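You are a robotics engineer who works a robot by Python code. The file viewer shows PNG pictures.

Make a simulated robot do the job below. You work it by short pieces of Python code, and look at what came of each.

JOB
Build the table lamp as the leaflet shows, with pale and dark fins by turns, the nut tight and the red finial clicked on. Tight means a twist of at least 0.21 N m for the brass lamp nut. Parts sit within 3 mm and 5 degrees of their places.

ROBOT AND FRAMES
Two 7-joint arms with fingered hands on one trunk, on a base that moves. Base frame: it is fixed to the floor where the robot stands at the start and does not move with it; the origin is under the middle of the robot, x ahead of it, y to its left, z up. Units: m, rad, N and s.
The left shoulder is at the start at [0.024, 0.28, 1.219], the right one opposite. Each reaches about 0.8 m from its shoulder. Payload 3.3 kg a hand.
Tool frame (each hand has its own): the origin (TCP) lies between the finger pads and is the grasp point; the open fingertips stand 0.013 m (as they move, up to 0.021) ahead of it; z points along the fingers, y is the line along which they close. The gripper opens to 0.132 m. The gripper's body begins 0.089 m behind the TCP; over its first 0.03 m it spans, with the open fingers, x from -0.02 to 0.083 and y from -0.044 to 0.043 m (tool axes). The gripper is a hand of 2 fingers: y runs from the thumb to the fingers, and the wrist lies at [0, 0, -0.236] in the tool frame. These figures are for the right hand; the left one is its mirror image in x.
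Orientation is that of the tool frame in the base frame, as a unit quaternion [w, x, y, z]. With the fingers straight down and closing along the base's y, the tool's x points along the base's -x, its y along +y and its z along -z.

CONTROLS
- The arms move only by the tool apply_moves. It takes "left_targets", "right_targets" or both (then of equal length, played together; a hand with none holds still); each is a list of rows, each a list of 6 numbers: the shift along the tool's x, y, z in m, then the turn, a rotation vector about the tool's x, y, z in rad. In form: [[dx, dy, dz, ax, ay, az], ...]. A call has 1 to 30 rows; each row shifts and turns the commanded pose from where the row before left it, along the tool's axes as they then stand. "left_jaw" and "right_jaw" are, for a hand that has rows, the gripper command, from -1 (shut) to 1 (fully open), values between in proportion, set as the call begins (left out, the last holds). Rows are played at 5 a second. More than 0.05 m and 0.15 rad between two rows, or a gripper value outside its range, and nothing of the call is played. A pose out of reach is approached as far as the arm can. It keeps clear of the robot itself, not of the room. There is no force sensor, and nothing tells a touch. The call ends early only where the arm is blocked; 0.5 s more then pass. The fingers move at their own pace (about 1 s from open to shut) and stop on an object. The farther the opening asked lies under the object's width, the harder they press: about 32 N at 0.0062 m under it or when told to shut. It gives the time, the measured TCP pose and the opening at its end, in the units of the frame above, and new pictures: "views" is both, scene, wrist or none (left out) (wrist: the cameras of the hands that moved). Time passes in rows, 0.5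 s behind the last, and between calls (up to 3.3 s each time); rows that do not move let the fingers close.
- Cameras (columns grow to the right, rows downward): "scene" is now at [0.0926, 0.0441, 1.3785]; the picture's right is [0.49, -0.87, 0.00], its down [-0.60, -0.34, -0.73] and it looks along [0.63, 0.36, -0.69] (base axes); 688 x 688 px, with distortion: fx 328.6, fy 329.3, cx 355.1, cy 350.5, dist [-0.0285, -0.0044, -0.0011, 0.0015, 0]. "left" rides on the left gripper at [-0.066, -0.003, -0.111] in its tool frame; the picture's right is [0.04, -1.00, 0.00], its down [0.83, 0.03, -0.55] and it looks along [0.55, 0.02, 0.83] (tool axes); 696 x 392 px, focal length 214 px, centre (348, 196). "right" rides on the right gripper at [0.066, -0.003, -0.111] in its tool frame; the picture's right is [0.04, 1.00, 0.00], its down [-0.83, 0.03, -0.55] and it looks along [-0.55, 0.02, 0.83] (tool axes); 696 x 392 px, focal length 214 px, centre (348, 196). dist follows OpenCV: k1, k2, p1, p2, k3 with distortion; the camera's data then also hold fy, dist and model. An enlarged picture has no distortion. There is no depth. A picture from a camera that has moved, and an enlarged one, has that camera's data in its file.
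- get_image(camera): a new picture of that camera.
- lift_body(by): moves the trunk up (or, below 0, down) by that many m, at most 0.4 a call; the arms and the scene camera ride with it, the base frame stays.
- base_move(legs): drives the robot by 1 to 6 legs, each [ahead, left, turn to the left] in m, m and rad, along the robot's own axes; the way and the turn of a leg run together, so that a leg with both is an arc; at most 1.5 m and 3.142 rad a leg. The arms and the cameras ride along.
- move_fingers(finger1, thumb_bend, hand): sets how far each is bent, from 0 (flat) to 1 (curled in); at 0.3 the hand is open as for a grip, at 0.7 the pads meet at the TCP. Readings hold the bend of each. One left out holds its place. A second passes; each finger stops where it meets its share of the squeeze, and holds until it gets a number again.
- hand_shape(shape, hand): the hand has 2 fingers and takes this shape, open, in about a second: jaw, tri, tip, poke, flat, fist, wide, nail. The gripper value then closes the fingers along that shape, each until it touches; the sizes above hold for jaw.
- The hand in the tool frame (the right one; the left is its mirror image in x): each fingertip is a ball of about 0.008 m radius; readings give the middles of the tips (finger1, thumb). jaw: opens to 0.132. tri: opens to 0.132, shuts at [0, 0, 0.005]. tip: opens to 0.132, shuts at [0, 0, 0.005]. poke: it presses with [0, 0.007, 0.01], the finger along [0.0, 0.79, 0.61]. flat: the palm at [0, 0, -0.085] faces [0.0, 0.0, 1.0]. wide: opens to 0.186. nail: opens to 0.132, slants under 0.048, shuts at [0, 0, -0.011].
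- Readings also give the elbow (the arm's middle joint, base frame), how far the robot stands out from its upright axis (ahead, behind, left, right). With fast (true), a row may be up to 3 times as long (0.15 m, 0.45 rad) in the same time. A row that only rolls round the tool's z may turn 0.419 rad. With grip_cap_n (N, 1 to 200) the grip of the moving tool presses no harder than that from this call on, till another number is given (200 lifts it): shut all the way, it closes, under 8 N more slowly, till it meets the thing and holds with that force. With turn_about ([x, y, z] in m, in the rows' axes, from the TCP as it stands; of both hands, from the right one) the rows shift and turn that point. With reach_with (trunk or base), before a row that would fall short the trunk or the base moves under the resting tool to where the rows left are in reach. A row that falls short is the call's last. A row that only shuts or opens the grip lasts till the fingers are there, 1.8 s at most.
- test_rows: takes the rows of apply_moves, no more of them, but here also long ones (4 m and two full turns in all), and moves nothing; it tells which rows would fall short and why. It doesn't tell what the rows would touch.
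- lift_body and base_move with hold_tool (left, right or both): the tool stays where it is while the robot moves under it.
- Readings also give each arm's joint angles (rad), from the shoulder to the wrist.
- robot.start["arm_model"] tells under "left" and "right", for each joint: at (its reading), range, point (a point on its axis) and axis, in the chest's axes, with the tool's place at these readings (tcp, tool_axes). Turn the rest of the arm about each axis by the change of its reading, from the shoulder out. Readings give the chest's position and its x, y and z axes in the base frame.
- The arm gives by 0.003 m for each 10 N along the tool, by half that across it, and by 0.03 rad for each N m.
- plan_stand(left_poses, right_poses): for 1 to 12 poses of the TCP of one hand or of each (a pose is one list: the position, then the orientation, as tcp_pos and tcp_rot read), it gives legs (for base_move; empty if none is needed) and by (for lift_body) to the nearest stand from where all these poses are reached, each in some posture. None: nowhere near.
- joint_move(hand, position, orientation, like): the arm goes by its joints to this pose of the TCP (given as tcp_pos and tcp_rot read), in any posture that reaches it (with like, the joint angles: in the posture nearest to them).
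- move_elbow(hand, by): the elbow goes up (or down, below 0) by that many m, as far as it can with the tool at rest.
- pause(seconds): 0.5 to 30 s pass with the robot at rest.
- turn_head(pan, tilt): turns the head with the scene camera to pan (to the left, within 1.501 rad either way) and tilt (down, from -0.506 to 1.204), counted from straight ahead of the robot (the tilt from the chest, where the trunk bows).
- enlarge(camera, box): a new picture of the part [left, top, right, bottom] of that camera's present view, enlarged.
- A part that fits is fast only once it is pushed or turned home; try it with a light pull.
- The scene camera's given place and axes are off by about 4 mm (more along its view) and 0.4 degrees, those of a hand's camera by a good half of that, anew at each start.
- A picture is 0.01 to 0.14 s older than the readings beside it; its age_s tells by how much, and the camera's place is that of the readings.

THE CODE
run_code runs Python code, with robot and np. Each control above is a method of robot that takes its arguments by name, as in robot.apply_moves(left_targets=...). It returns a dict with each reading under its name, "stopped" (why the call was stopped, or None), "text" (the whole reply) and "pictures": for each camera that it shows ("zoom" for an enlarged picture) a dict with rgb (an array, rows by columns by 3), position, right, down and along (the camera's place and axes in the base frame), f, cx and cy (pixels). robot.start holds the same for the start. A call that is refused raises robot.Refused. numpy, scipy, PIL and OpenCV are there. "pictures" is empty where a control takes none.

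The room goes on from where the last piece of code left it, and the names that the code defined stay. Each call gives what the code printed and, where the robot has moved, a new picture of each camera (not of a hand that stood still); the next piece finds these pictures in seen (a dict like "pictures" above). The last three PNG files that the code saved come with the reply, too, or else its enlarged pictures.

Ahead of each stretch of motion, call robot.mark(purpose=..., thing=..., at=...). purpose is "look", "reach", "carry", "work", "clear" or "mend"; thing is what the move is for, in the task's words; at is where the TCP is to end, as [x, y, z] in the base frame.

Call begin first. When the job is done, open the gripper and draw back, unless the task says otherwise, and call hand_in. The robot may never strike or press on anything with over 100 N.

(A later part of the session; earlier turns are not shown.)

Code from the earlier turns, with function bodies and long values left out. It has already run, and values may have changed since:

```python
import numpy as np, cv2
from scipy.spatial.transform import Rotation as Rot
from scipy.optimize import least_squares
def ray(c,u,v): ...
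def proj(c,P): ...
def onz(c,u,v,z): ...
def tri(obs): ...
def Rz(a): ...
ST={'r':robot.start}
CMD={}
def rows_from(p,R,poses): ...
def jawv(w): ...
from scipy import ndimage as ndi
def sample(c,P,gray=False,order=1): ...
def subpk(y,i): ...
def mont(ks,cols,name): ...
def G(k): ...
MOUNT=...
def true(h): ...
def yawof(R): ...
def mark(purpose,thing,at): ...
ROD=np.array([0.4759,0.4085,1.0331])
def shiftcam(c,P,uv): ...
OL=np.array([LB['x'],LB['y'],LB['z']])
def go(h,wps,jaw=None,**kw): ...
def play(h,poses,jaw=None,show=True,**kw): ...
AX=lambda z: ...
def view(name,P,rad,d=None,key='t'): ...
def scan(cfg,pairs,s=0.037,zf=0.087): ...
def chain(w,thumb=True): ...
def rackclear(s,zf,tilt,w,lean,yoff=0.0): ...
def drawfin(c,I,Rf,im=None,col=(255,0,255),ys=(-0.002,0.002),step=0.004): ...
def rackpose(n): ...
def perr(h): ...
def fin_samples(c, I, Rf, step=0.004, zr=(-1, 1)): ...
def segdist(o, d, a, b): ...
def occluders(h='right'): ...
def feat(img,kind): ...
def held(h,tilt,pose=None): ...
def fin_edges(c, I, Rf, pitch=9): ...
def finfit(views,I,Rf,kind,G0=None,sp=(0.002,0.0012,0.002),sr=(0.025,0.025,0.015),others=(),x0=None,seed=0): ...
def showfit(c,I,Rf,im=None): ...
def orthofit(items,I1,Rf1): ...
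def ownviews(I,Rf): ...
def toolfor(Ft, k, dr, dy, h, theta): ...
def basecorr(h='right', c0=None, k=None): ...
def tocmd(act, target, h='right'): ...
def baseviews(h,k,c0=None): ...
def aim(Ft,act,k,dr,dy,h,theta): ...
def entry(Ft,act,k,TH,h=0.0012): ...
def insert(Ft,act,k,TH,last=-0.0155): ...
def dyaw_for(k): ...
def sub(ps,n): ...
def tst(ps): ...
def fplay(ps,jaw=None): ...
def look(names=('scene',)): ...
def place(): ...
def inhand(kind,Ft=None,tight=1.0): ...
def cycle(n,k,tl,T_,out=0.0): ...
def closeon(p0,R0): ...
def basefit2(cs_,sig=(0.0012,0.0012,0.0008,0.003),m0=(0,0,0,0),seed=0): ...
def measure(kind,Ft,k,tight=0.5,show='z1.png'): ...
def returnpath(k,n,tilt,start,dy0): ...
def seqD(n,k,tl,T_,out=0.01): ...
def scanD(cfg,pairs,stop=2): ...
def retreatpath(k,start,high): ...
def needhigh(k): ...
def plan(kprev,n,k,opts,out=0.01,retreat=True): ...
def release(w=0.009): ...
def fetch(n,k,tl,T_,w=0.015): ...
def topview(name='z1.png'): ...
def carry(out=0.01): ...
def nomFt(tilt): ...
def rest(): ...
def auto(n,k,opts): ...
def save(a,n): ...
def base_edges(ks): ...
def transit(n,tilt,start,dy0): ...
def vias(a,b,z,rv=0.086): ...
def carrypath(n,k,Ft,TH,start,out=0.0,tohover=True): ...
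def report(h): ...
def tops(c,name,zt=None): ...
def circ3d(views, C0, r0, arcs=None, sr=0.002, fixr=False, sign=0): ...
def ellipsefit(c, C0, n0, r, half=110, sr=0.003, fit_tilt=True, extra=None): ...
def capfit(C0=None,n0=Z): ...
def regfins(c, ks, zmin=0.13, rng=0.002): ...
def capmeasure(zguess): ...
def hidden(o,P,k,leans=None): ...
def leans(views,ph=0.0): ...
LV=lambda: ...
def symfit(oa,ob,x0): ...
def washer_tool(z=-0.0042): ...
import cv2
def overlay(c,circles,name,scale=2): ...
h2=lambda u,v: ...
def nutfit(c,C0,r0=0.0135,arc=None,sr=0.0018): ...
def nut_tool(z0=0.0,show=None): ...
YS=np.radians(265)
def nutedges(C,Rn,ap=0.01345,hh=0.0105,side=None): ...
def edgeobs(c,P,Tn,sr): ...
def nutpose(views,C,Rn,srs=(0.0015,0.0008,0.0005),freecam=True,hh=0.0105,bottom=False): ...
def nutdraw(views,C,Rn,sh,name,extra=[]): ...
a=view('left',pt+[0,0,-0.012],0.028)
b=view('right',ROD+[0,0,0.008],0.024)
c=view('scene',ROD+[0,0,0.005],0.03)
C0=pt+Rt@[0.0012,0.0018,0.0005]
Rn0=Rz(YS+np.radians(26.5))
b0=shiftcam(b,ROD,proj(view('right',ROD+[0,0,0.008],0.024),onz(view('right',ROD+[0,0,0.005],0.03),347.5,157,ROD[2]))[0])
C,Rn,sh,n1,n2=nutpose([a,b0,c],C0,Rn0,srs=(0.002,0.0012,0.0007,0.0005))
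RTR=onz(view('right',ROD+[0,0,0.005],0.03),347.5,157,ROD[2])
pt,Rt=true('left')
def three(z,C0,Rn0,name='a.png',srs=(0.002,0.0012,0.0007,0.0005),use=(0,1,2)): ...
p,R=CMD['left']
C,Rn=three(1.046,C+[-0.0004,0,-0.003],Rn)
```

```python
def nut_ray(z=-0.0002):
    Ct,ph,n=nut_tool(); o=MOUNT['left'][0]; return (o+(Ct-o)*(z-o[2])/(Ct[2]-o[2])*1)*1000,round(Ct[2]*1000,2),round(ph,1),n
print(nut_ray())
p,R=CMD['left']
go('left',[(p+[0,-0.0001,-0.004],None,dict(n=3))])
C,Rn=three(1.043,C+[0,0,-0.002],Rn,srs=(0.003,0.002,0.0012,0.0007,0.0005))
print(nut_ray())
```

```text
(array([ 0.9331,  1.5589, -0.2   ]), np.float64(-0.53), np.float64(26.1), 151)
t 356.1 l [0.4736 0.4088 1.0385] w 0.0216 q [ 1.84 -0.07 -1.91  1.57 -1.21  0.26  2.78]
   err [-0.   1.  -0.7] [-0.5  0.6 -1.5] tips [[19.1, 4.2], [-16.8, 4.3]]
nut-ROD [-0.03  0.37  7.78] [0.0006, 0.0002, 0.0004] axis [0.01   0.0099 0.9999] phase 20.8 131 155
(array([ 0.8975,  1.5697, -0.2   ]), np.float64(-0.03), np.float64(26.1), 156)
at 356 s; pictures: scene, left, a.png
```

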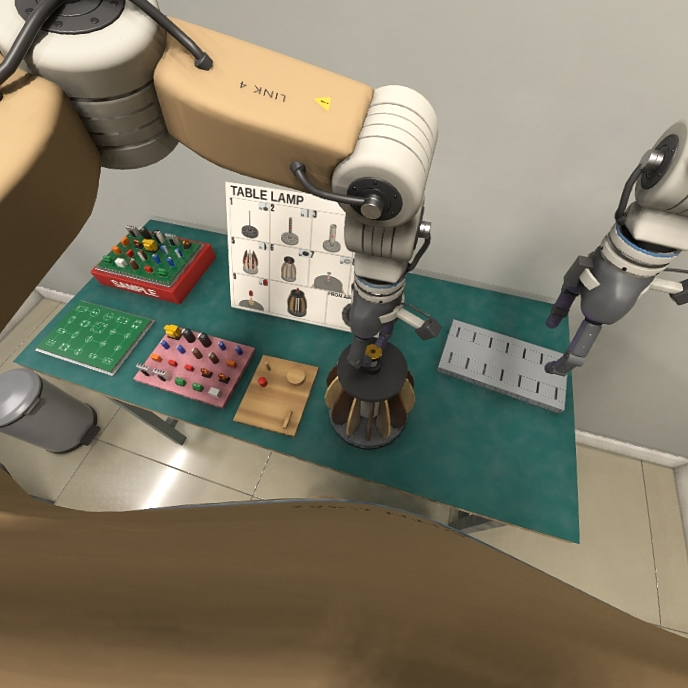

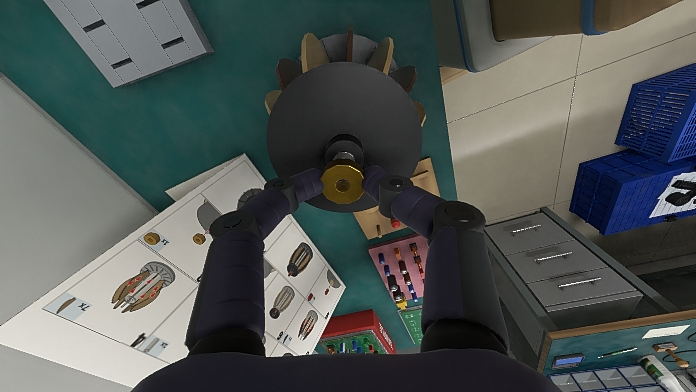

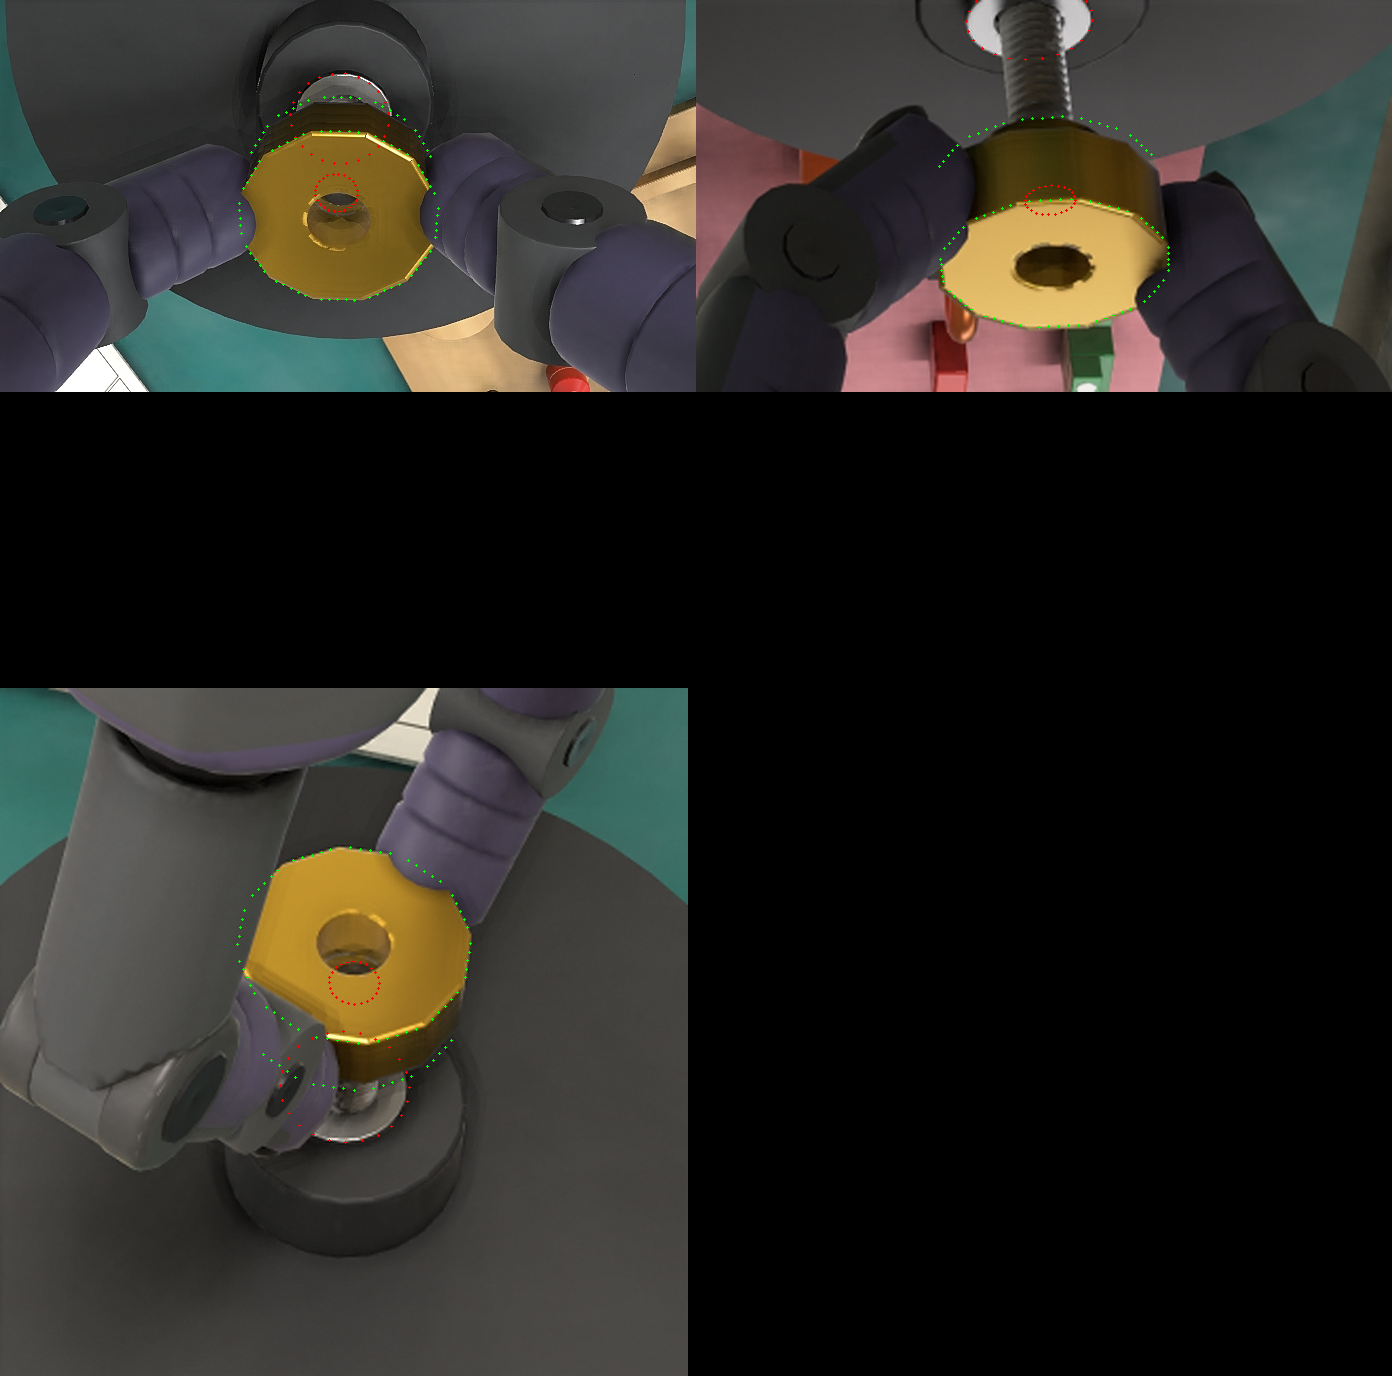

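```python
def nutz(C,Rn,name=None,srs=(0.003,0.002,0.0012,0.0007,0.0005)):
    return three(C[2]+0.002,C,Rn,name=name,srs=srs)
for i in range(4):
    p,R=CMD['left']; z0=C[2]
    go('left',[(p+[0,0,-0.004],None,dict(n=2))])
    C,Rn=nutz(C+[0,0,-0.002],Rn,name='a.png'); nr=nut_ray(); print(nr)
    if z0-C[2]<0.0028 or abs(nr[0][0]-0.9)>0.3: break
```

```text
t 357.0 l [0.476  0.4079 1.0357] w 0.0215 q [ 1.84 -0.07 -1.92  1.57 -1.21  0.26  2.78]
   err [1.1 0.1 0.3] [ 1.9 -0.3 -0.3] tips [[19.1, 4.2], [-16.8, 4.3]]
nut-ROD [0.24 0.11 4.38] [0.0007, 0.0003, 0.0005] axis [0.0009 0.0144 0.9999] phase 21.1 133 154
(array([ 0.8519,  1.3651, -0.2   ]), np.float64(-0.1), np.float64(26.2), 156)
t 357.7 l [0.4745 0.4103 1.033 ] w 0.0213 q [ 1.83 -0.08 -1.92  1.56 -1.2   0.25  2.78]
   err [0.2 1.1 1.5] [0.4 2.1 1. ] tips [[18.8, 3.6], [-17.5, 5.0]]
nut-ROD [-0.45  0.62  0.62] [0.0005, 0.0002, 0.0003] axis [-0.0145  0.0039  0.9999] phase 20.8 127 160
(array([ 0.7814,  0.7644, -0.2   ]), np.float64(-0.67), np.float64(26.3), 161)
t 358.5 l [0.4745 0.408  1.0271] w 0.0213 q [ 1.82 -0.08 -1.92  1.56 -1.2   0.24  2.78]
   err [-0.7  0.1  1.2] [ 0.4 -0.2 -0.9] tips [[18.8, 3.6], [-17.5, 5.0]]
nut-ROD [-0.83  0.3  -4.09] [0.0009, 0.0005, 0.0005] axis [-0.0103  0.0315  0.9995] phase 20.7 131 159
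(array([ 0.7621,  0.9591, -0.2   ]), np.float64(1.18), np.float64(26.5), 142)
t 359.0 l [0.4749 0.4083 1.0256] w 0.0214 q [ 1.81 -0.08 -1.93  1.56 -1.2   0.24  2.78]
   err [-0.8  0.2  1.8] [0.8 0.1 1.6] tips [[18.8, 3.6], [-17.3, 4.3]]
nut-ROD [-0.81 -0.29 -5.75] [0.0011, 0.0006, 0.0006] axis [-0.0028 -0.0011  1.    ] phase 20.9 131 163
(array([ 0.9341,  0.9102, -0.2   ]), np.float64(-1.3), np.float64(26.1), 167)
at 359 s; pictures: scene, left, a.png
```

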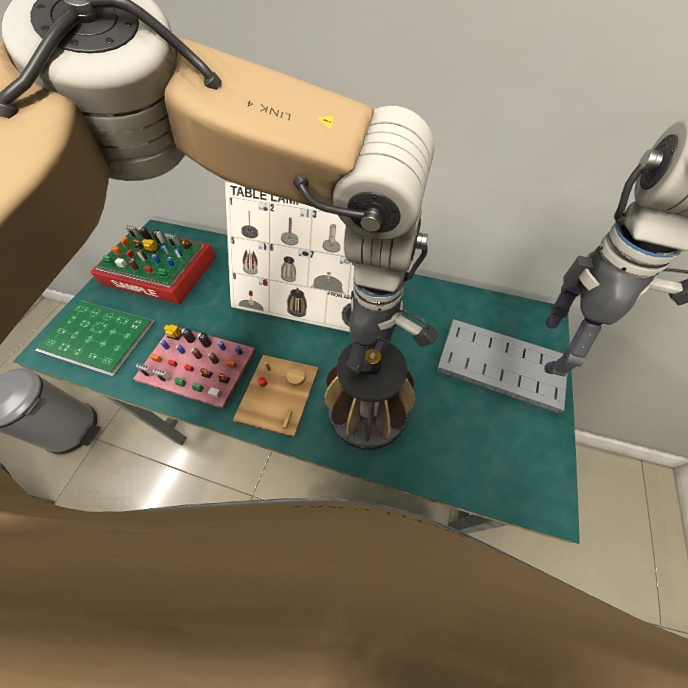

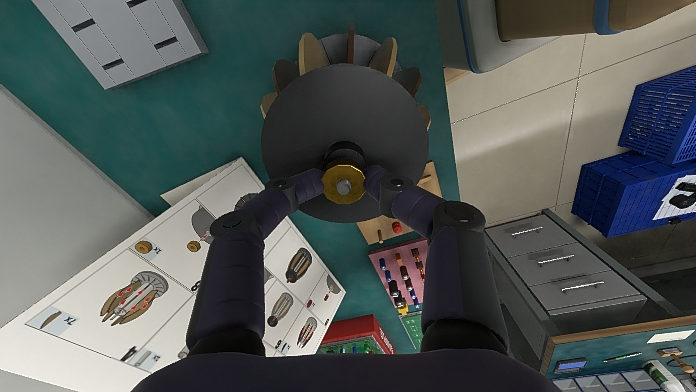

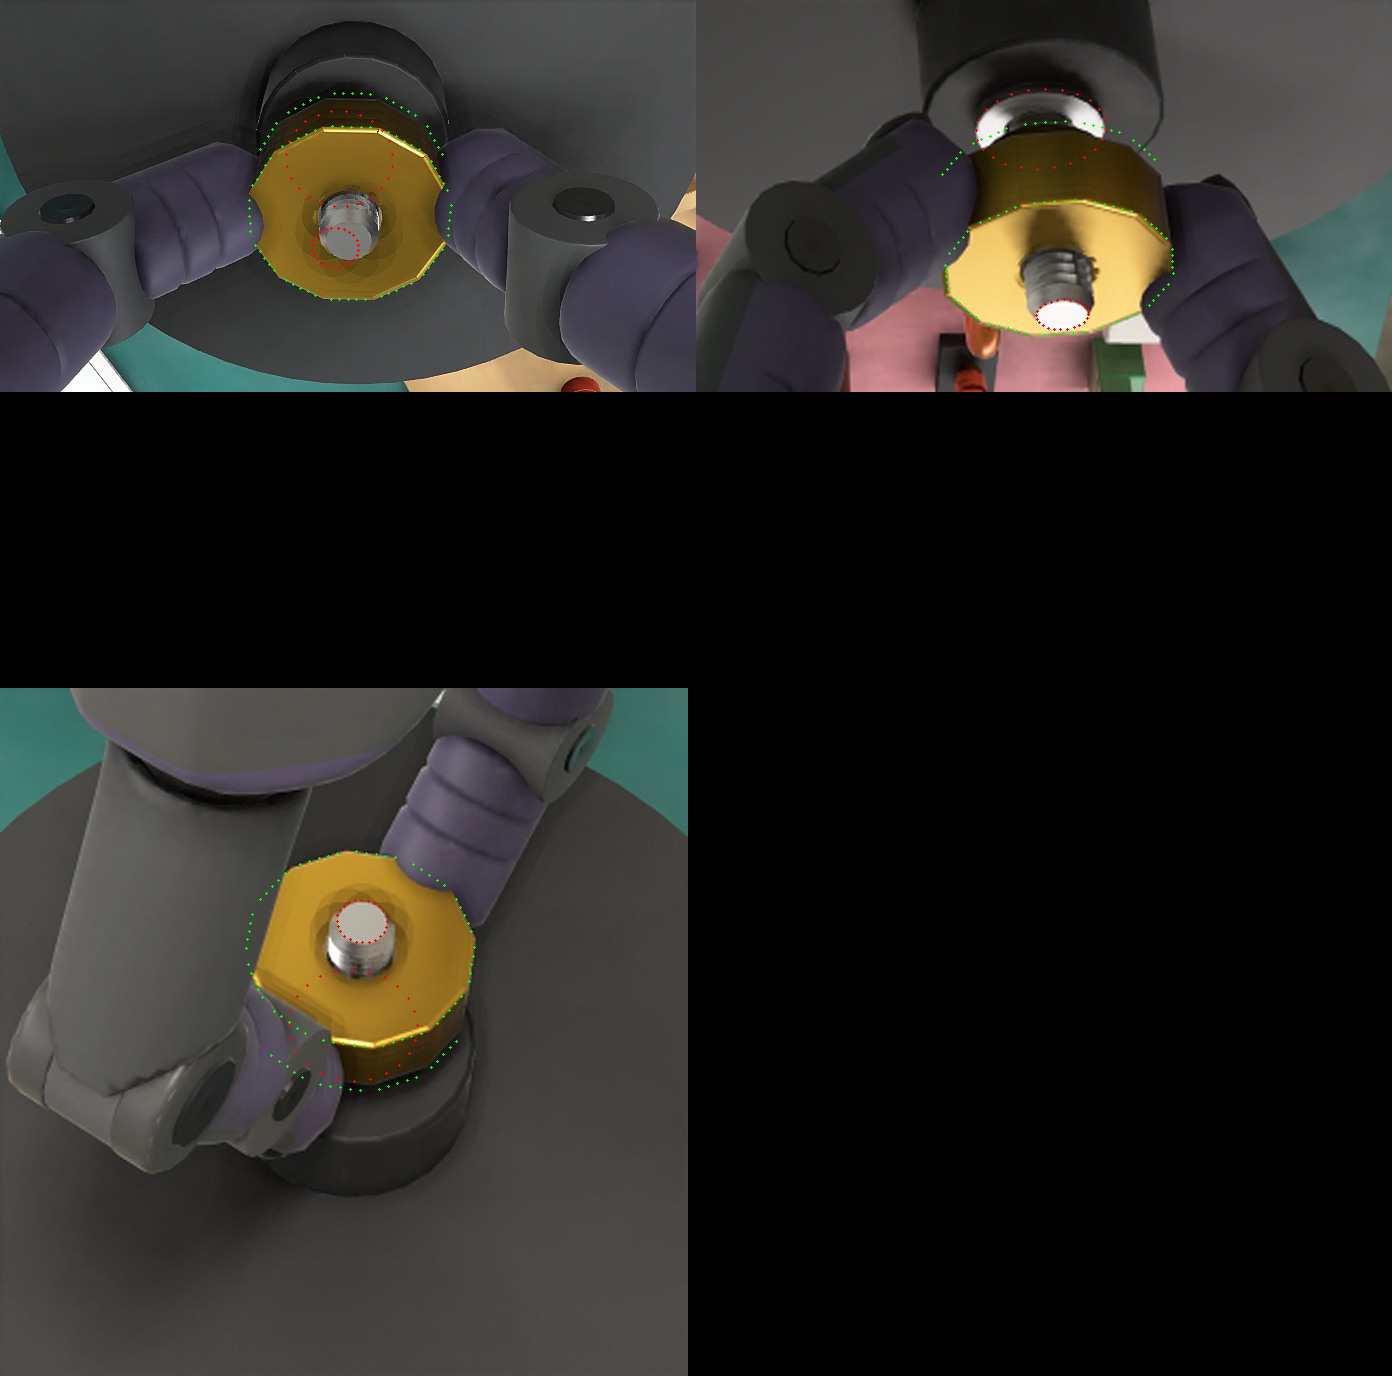

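```python
def baseang(ref=None):
    c=view('scene',OL,0.11); an=np.radians(np.arange(165,250,0.05)); rr=np.linspace(0.070,0.080,8)
    P=OL+rr[:,None,None]*np.stack([np.cos(an),np.sin(an),0*an],-1)[None]; I=sample(c,P).mean((0,2)); I=I-ndi.gaussian_filter1d(I,60)
    if ref is None: return I
    cc=np.correlate(I,ref,'full'); m=len(I)-1; w=cc[m-200:m+201]; return (subpk(w,w.argmax())-200)*0.05,round(w.max()/np.sqrt((I@I)*(ref@ref)),2)
BREF=baseang(); SREF=view('scene',AX(0.88),0.12)
def spin(h,ang,piv,dz=0.0,step=0.35,jaw=None,**kw):
    # roll about the tool's z (positive = clockwise from above) round the point piv, eased at both ends
    n=int(np.ceil(abs(ang)/step))+1; w=np.ones(n); w[0]=w[-1]=0.5; s=np.cumsum(w)/w.sum()
    p,R=CMD[h]; c=p+R@np.array(piv); ps=[]
    for x in s:
        R2=R@Rz(ang*x); ps.append((c+[0,0,dz*x]-R2@np.array(piv),R2))
    return ps
p,R=CMD['left']
ps=spin('left',5.55,[0.00085,0.0009,0],dz=-0.001)
print(robot.test_rows(left_targets=rows_from(p,R,ps))['text'][:400])
mark('work','brass lamp nut',[p[0],p[1],p[2]-0.001])
piv=[0.00085,0.0009,0]
ps=spin('left',2.7,piv,dz=-0.0003,step=0.3)
try:
    r=play('left',ps,show='left')
except robot.Refused as e:
    print('refused',e); r=play('left',ps,show='left',fast=True)
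report('left')
C,Rn=nutz(np.array([ROD[0],ROD[1],C[2]-0.0005]),Rz(-2.7)@Rn,name='a.png'); print(nut_ray()); print('base',baseang(BREF))
```

```text
every row is in reach
left fingertips at the last pose, as now bent (base frame): [[0.49, 0.419, 1.019], [0.461, 0.398, 1.019]]
t 361.5 l [0.4765 0.4095 1.0253] w 0.0217 q [ 1.98 -0.15 -2.17  1.6  -0.89  0.38  0.2 ]
   err [ 0.5 -0.9  2. ] [ 0.9 -0.6  1.6] tips [[18.8, 3.6], [-17.3, 4.3]]
nut-ROD [-0.28 -0.01 -6.23] [0.0003, 0.0001, 0.0003] axis [-0.0129  0.0142  0.9998] phase 16.7 119 135
(array([ 1.3939,  0.8056, -0.2   ]), np.float64(-1.05), np.float64(26.3), 153)
base (np.float64(-0.003028060309588909), np.float32(0.99))
at 362 s; pictures: scene, left, a.png
```

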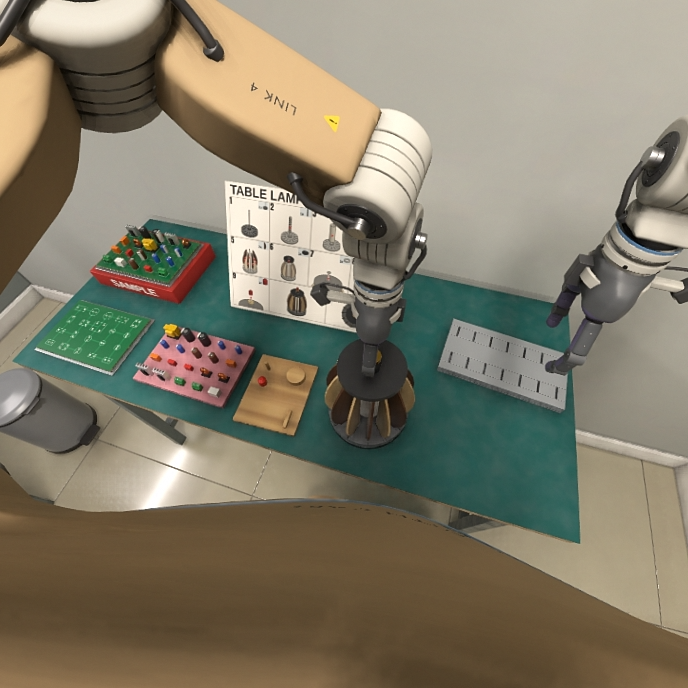

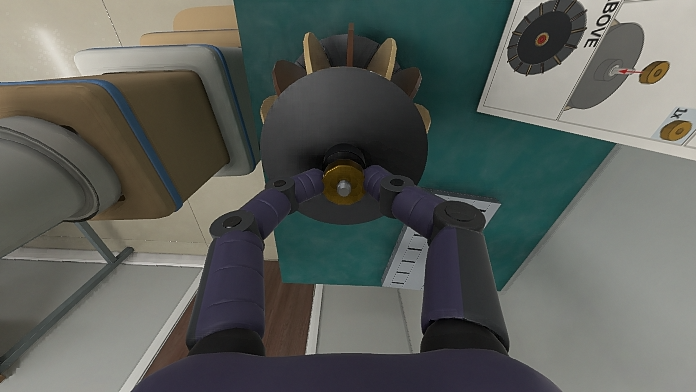

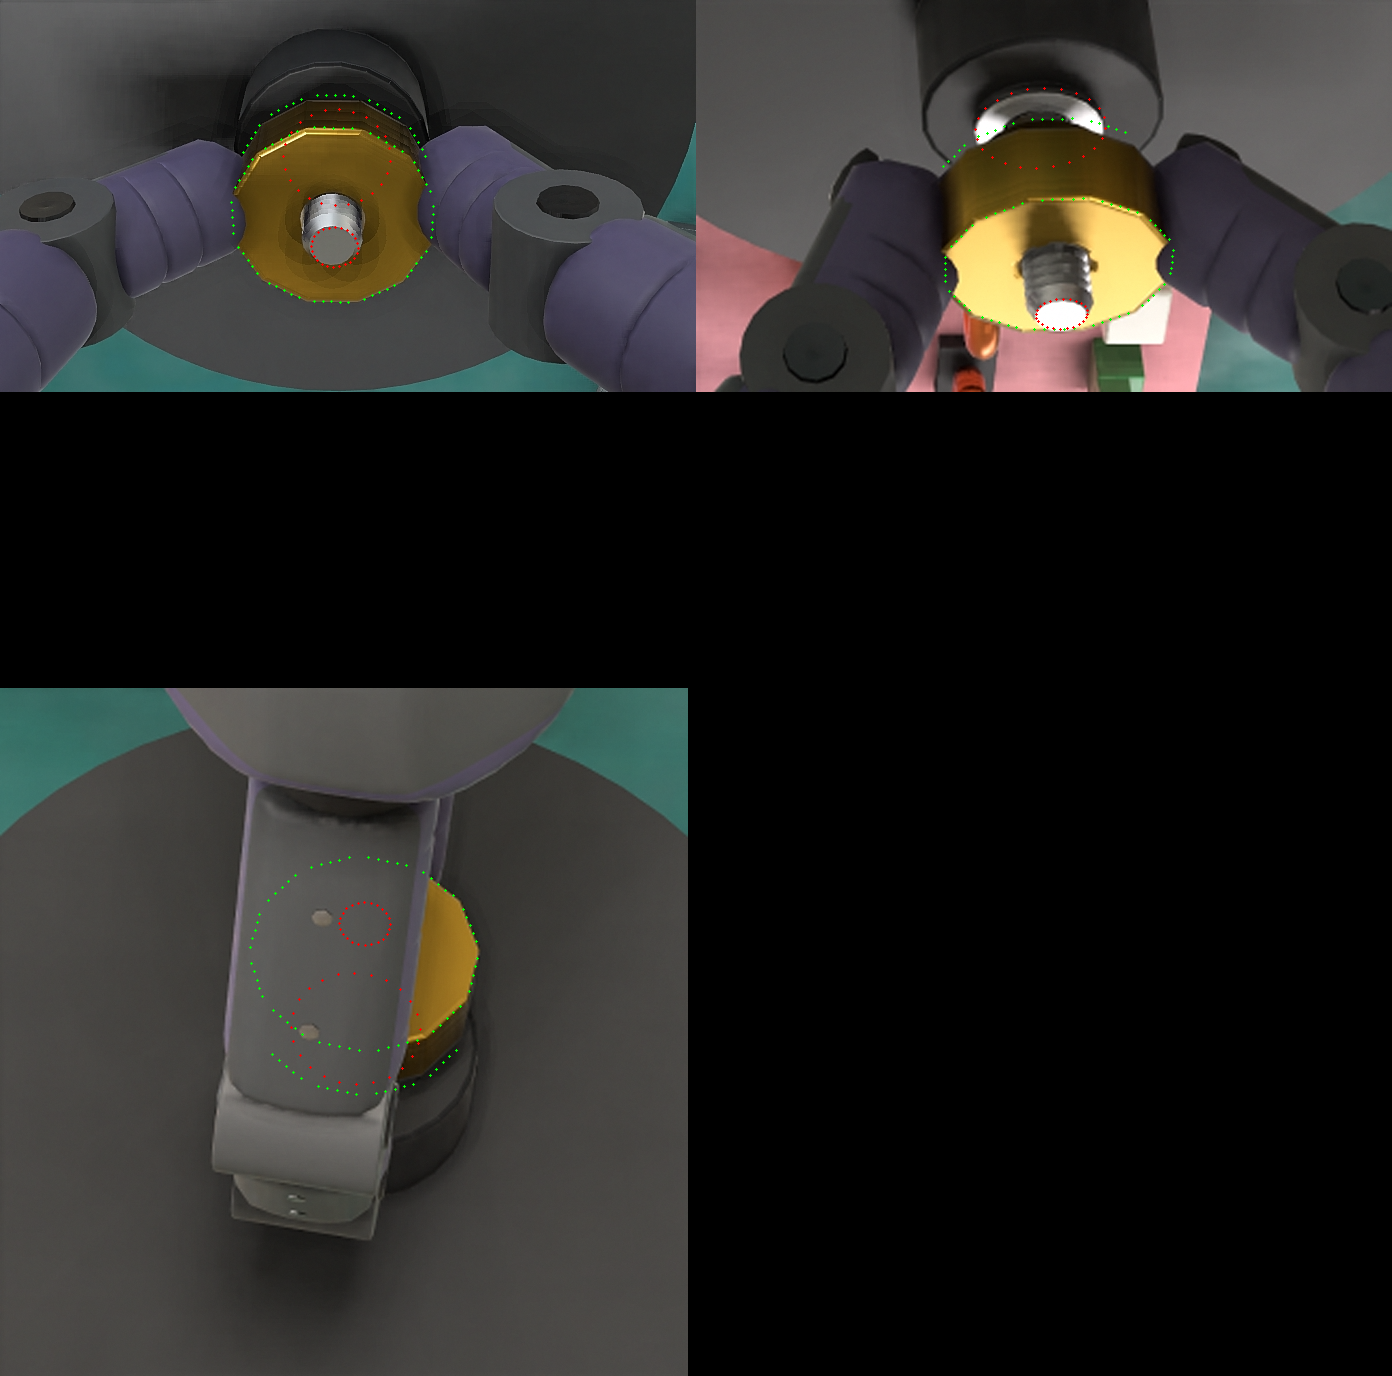

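```python
def nut_h(z0,ph0,name=None):
    # height and phase of the nut's top face from the still right camera, the nut taken to be on the rod's axis
    b=view('right',AX(1.022),0.02); b0=shiftcam(b,ROD,proj(b,RTR)[0])
    C=AX(z0); C,Rn_,sh,n1,n2=nutpose([b0],C,Rz(ph0),srs=(0.0015,0.001,0.0006,0.0004),freecam=False)
    o,d=ray(b0,*proj(b0,C)[0]); t=((ROD-o)[:2]@d[:2])/(d[:2]@d[:2]); P=o+t*d
    if name: save(b['rgb'],name)
    return round((P[2]-ROD[2])*1000,2),round(np.degrees(np.arctan2(Rn_[1,0],Rn_[0,0]))%30,1),n1
print(nut_h(1.027,np.radians(16.7)))
p,R=CMD['left']; piv=[0.0009,0.0008,0]
ps=spin('left',2.95,piv,dz=-0.0005,step=0.36)
t=robot.test_rows(left_targets=rows_from(p,R,ps))['text']; print(t[:300])
if 'every row is in reach' in t:
    r=play('left',ps,show='left'); report('left')
    print(nut_ray()); yw=yawof(CMD['left'][1]); print(np.degrees(yw),nut_h(1.0265,yw+np.radians(26.3),'a.png')); print('base',baseang(BREF))
    print([l for l in ST['r']['text'].split('\n') if 'allow' in l])
```

```text
(np.float64(-6.05), np.float64(16.4), 44)
every row is in reach
left fingertips at the last pose, as now bent (base frame): [[0.491, 0.418, 1.019], [0.461, 0.4, 1.019]]
t 364.2 l [0.4754 0.4074 1.0247] w 0.0216 q [ 2.03 -0.18 -2.25  1.62 -0.79  0.4  -2.69]
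   err [1.6 0.4 1.4] [ 0.4 -0.4  1.5] tips [[18.2, 4.3], [-17.5, 4.9]]
(array([ 0.6029,  0.4563, -0.2   ]), np.float64(1.54), np.float64(26.4), 142)
-58.72115424891511 (np.float64(-6.7), np.float64(27.5), 43)
base (np.float64(-0.016093946993350983), np.float32(0.99))
["left joints allow a turn about the tool's z of: [0.349, -5.934]"]
at 364 s; pictures: scene, left, a.png
```

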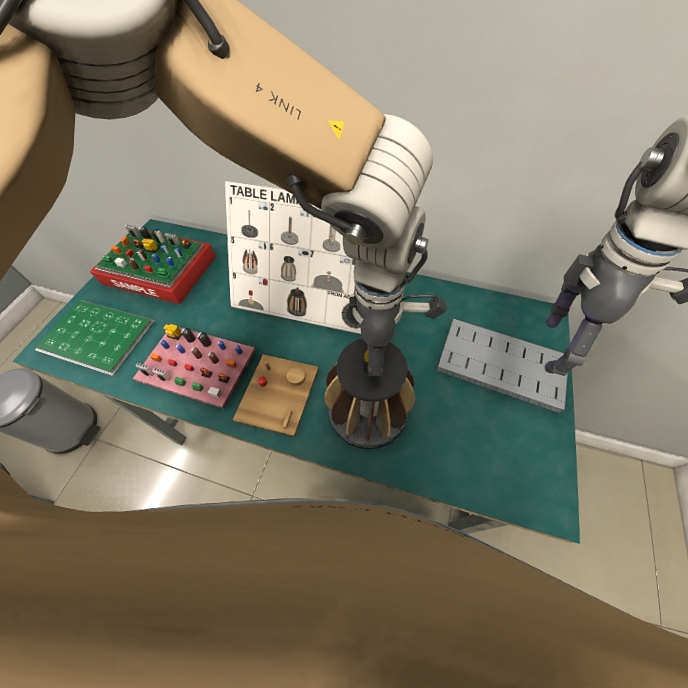

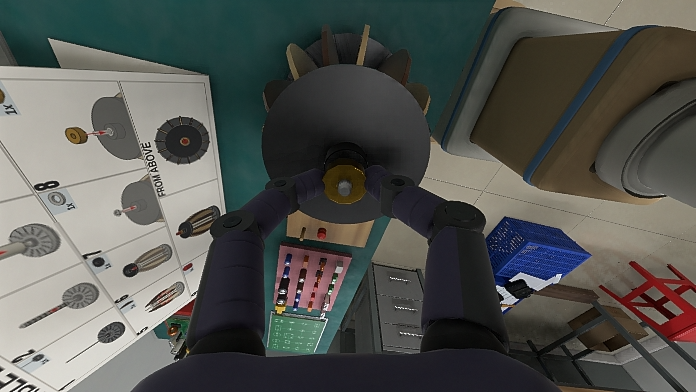

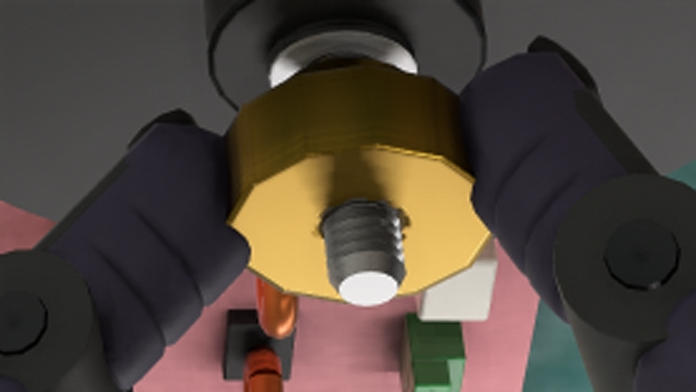

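```python
p,R=CMD['left']; PIV=p+R@np.array(piv); print(PIV)
def windback(yaw_to,P,open_w=0.038):
    p,R=CMD['left']; y0=yawof(R); ang=(yaw_to-y0)%(2*np.pi)
    n=int(np.ceil(ang/0.41))+1; w=np.ones(n); w[0]=w[-1]=0.5; s=np.cumsum(w)/w.sum()
    ps=[(p,R)]+[(p+(np.array(P)-p)*x,Rz(ang*x)@R) for x in s]
    t=robot.test_rows(left_targets=rows_from(p,R,ps))['text']
    if 'every row is in reach' not in t: print(t); raise RuntimeError('reach')
    play('left',ps,jaw=jawv(open_w),show='left'); report('left')
def rod_tool():
    # the rod's end as seen by the left camera, and the nut's top
    Ct,ph,n=nut_tool(); return (Ct*1000).round(2),round(ph,1),n
windback(np.radians(267.5),[PIV[0],PIV[1],1.0255])
print(rod_tool(),nut_ray(0.0)); print(nut_h(1.0265,np.radians(27.5),'a.png'))
a=view('left',AX(1.026),0.022); save(a['rgb'],'b.png')
```

```text
[0.4752 0.409  1.0232]
t 368.5 l [0.4764 0.4103 1.0263] w 0.0374 q [ 1.77 -0.07 -1.87  1.53 -1.27  0.21  2.78]
   err [0.8 0.8 1.6] [1.2 1.3 0.8] tips [[27.4, 5.0], [-27.6, 5.1]]
(array([-1.47,  0.02,  0.33]), np.float64(0.0), 224) (array([-1.6641,  0.0073,  0.    ]), np.float64(0.34), np.float64(0.0), 225)
(np.float64(-6.8), np.float64(26.6), 51)
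at 368 s; pictures: scene, left, a.png, b.png
```

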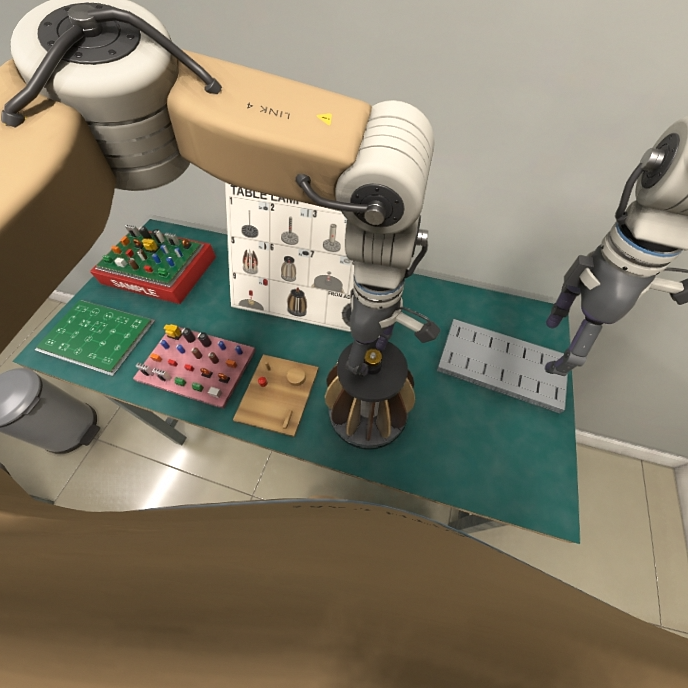

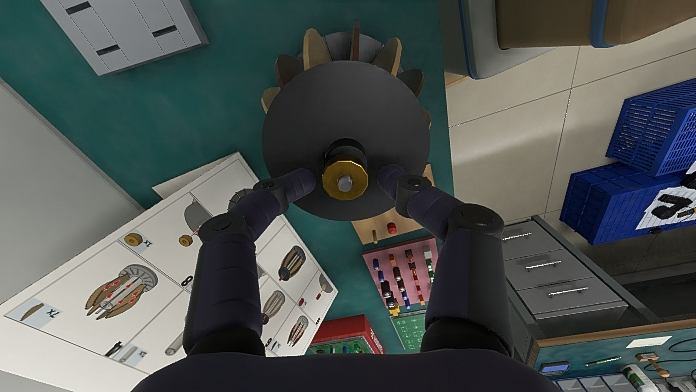

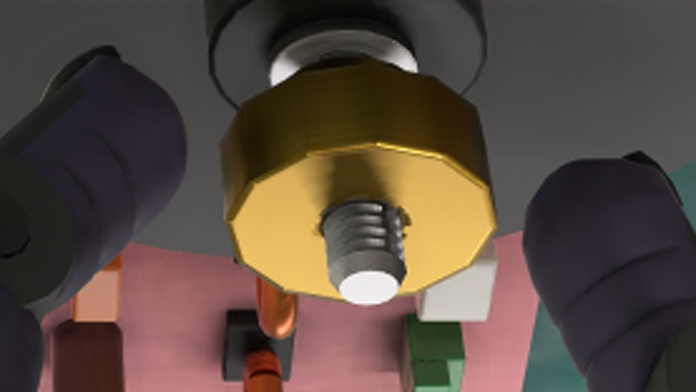

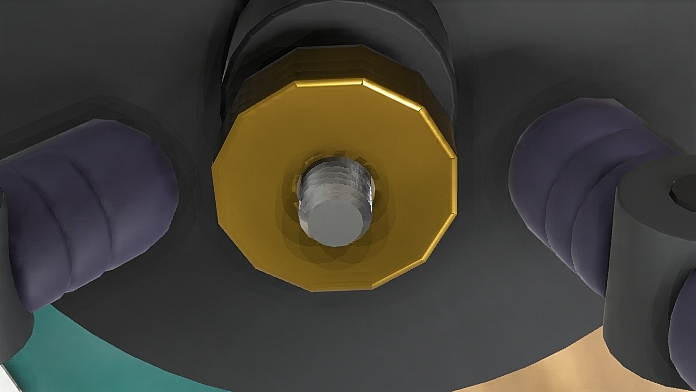

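```python
b=view('right',AX(1.008),0.016); b0=shiftcam(b,ROD,proj(b,RTR)[0])
overlay(b0,[(AX(1.0087),0.008,(255,0,0)),(AX(1.0071),0.008,(255,255,0)),(AX(1.0071),0.015,(0,255,0)),(AX(1.0263-0.009),0.0137,(0,255,255))],'a.png');
```

```text
at 368 s; pictures: a.png
```

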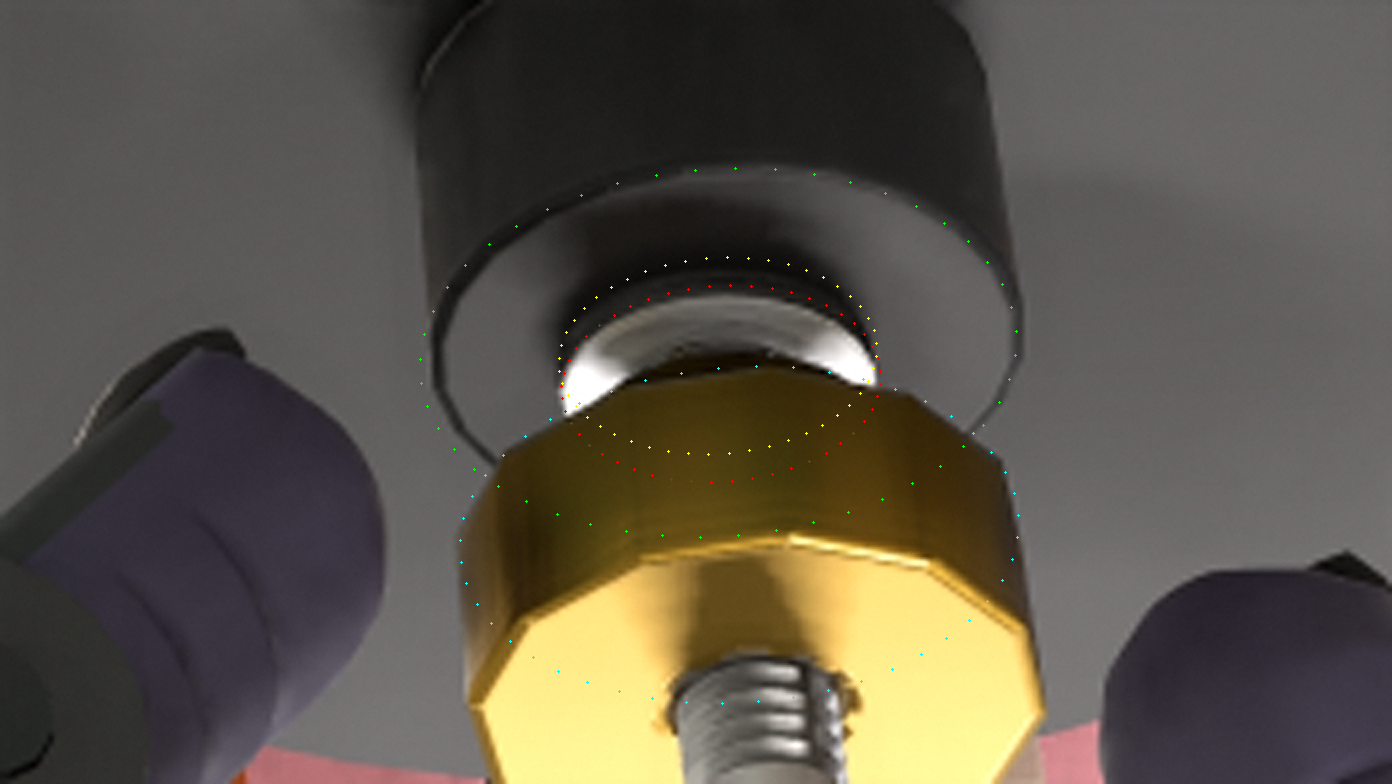

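```python
def stroke(ang,shift=(0,0,0),cap=None,close=True,step=0.40,piv=(0,0,0),dz=None):
    p,R=CMD['left']; ps=[]
    if close:
        p=p+R@np.array(shift); kw={} if cap is None else dict(grip_cap_n=cap)
        play('left',[(p,R),(p,R)],jaw=-1,show=False,**kw)
    ps=spin('left',ang,list(piv),dz=-0.00125*ang/(2*np.pi) if dz is None else dz,step=step)
    play('left',ps,show='left'); report('left')
def status(z,name='a.png'):
    yw=yawof(CMD['left'][1]); nr=nut_ray(0.0); print('in hand',nr,'yaw',round(np.degrees(yw),1),'nut',nut_h(z,yw+np.radians(nr[2])),'base',baseang(BREF))
    b=view('right',AX(1.014),0.018); save(b['rgb'],name)
stroke(np.radians(330),shift=(-0.0012,0,0),cap=15)
status(1.0252)
```

```text
t 373.2 l [0.4749 0.4088 1.0245] w 0.022 q [ 2.02 -0.18 -2.23  1.62 -0.81  0.4  -2.76]
   err [0.9 1.2 2. ] [-0.2  1.   0.1] tips [[18.4, 4.1], [-19.1, 4.0]]
in hand (array([ 0.1475, -0.0621,  0.    ]), np.float64(2.75), np.float64(4.3), 133) yaw -62.5 nut (np.float64(-7.93), np.float64(0.8), 40) base (np.float64(0.02637099623680115), np.float32(0.98))
at 373 s; pictures: scene, left, a.png
```

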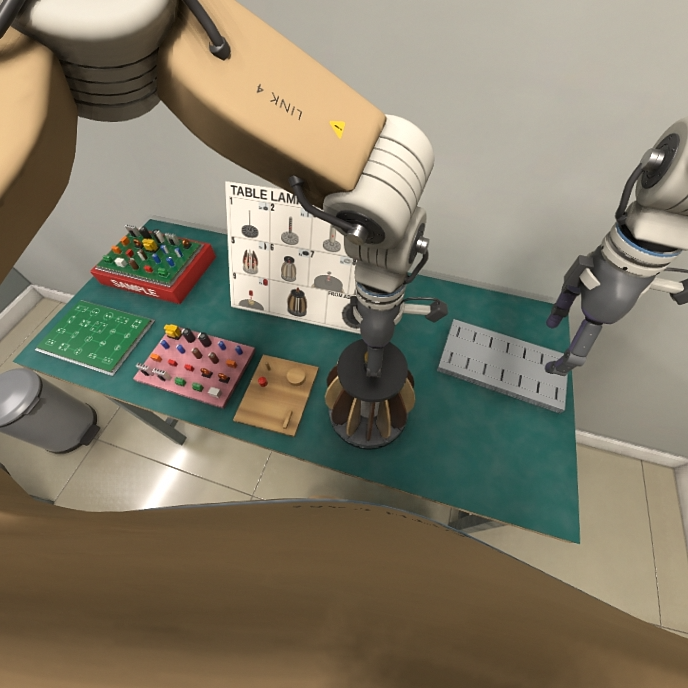

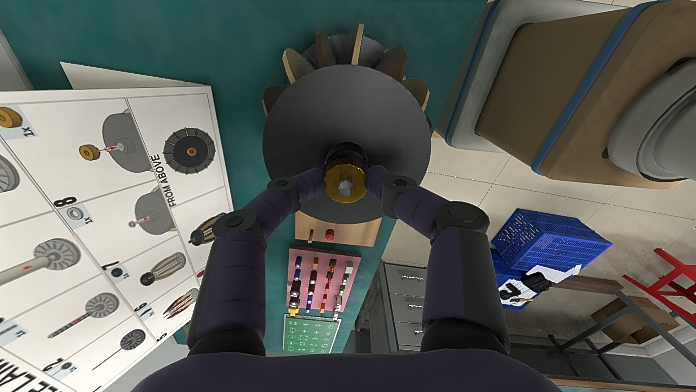

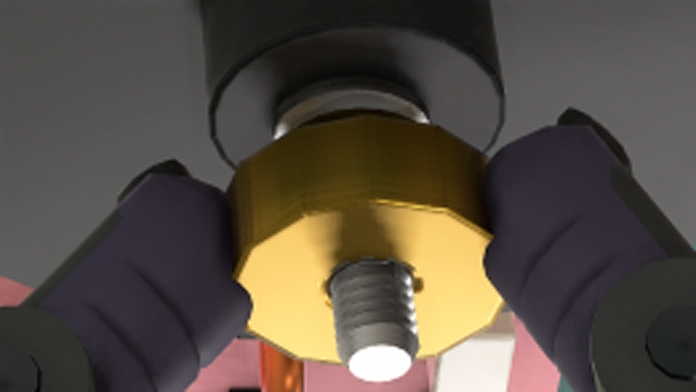

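```python
p,R=CMD['left']; print(p)
windback(np.radians(270.5),p+[0,0,0.0])
rt=rod_tool(); print(rt)
sx=float(np.clip(rt[0][0]*0.001*0.7,-0.001,0.001)); sy=float(np.clip(rt[0][1]*0.001*0.7,-0.001,0.001))
stroke(np.radians(333),shift=(sx,sy,0),cap=15)
status(1.0241)
b=view('right',AX(1.008),0.016); b0=shiftcam(b,ROD,proj(b,RTR)[0])
overlay(b0,[(AX(1.0091),0.008,(255,0,0))],'b.png');
```

```text
[0.4751 0.4078 1.0244]
t 377.6 l [0.4744 0.4099 1.0246] w 0.0381 q [ 1.75 -0.06 -1.84  1.52 -1.29  0.19  2.83]
   err [1.4 1.7 1.1] [-0.7  2.1  0.2] tips [[27.1, 4.4], [-28.2, 4.4]]
(array([-0.57, -0.13, -0.63]), np.float64(1.1), 208)
t 382.5 l [0.4754 0.4089 1.022 ] w 0.0218 q [ 2.05 -0.2  -2.27  1.63 -0.76  0.41 -2.74]
   err [ 0.3 -0.   0.5] [ 0.4  1.5 -1.2] tips [[18.8, 4.4], [-18.5, 3.9]]
in hand (array([0.6051, 0.5316, 0.    ]), np.float64(1.97), np.float64(18.8), 136) yaw -62.5 nut (np.float64(-9.13), np.float64(15.6), 43) base (np.float64(-0.01573860049247742), np.float32(0.98))
at 382 s; pictures: scene, a.png, b.png
```

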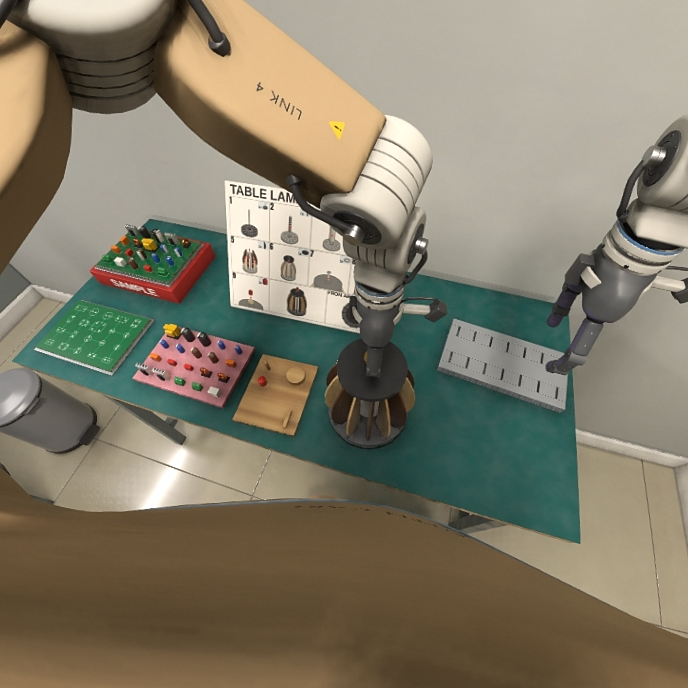

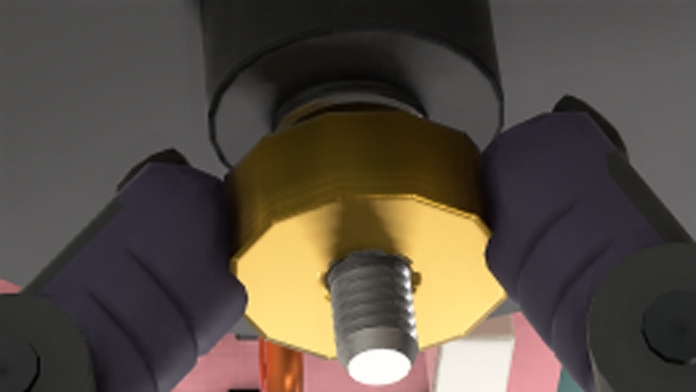

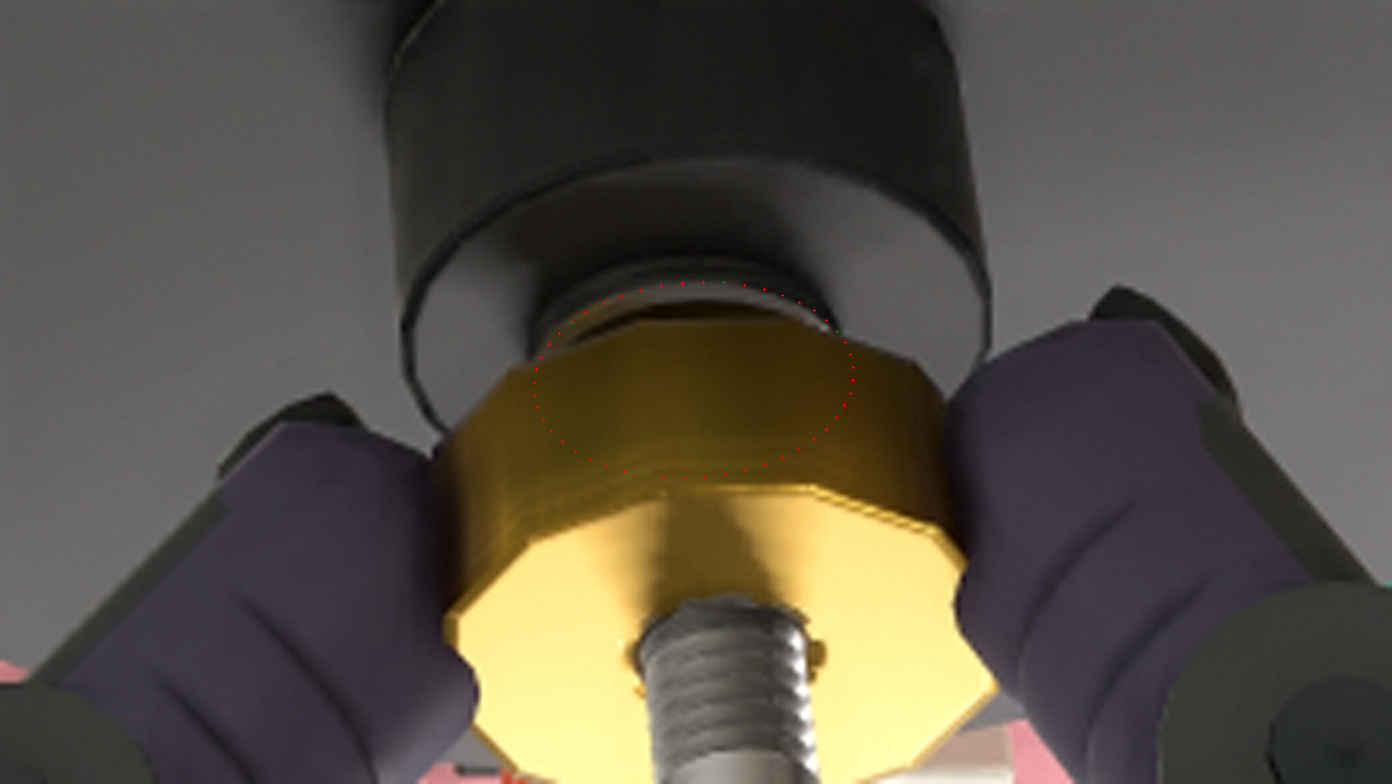

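```python
p,R=CMD['left']; print(p)
windback(np.radians(256),p+[0,0,0.0003])
rt=rod_tool(); print(rt, nut_h(1.024,np.radians(15.6)))
sx=float(np.clip(rt[0][0]*0.001*0.7,-0.001,0.001)); sy=float(np.clip(rt[0][1]*0.001*0.7,-0.001,0.001))
stroke(np.radians(40),shift=(sx,sy,0),cap=15,step=0.25)
status(1.0239)
```

```text
[0.475  0.4074 1.0232]
t 386.8 l [0.4743 0.4063 1.0235] w 0.0387 q [ 1.76 -0.07 -1.87  1.52 -1.27  0.2   2.59]
   err [0.9 1.  1.1] [-0.7 -1.1  0. ] tips [[26.9, 4.8], [-27.3, 3.8]]
(array([ 0.83,  0.37, -0.14]), np.float64(29.9), 239) (np.float64(-9.08), np.float64(15.5), 50)
t 389.6 l [0.4747 0.4083 1.0232] w 0.0225 q [ 1.83 -0.09 -1.97  1.55 -1.16  0.26  1.93]
   err [ 0.5 -0.2  0.6] [-0.7  0.4 -0.2] tips [[17.3, 5.9], [-18.9, 3.7]]
in hand (array([ 0.6931, -0.3297,  0.    ]), np.float64(-0.86), np.float64(2.9), 189) yaw -144.0 nut (np.float64(-9.28), np.float64(6.3), 27) base (np.float64(0.03963132202625275), np.float32(0.98))
at 390 s; pictures: scene, left, a.png
```

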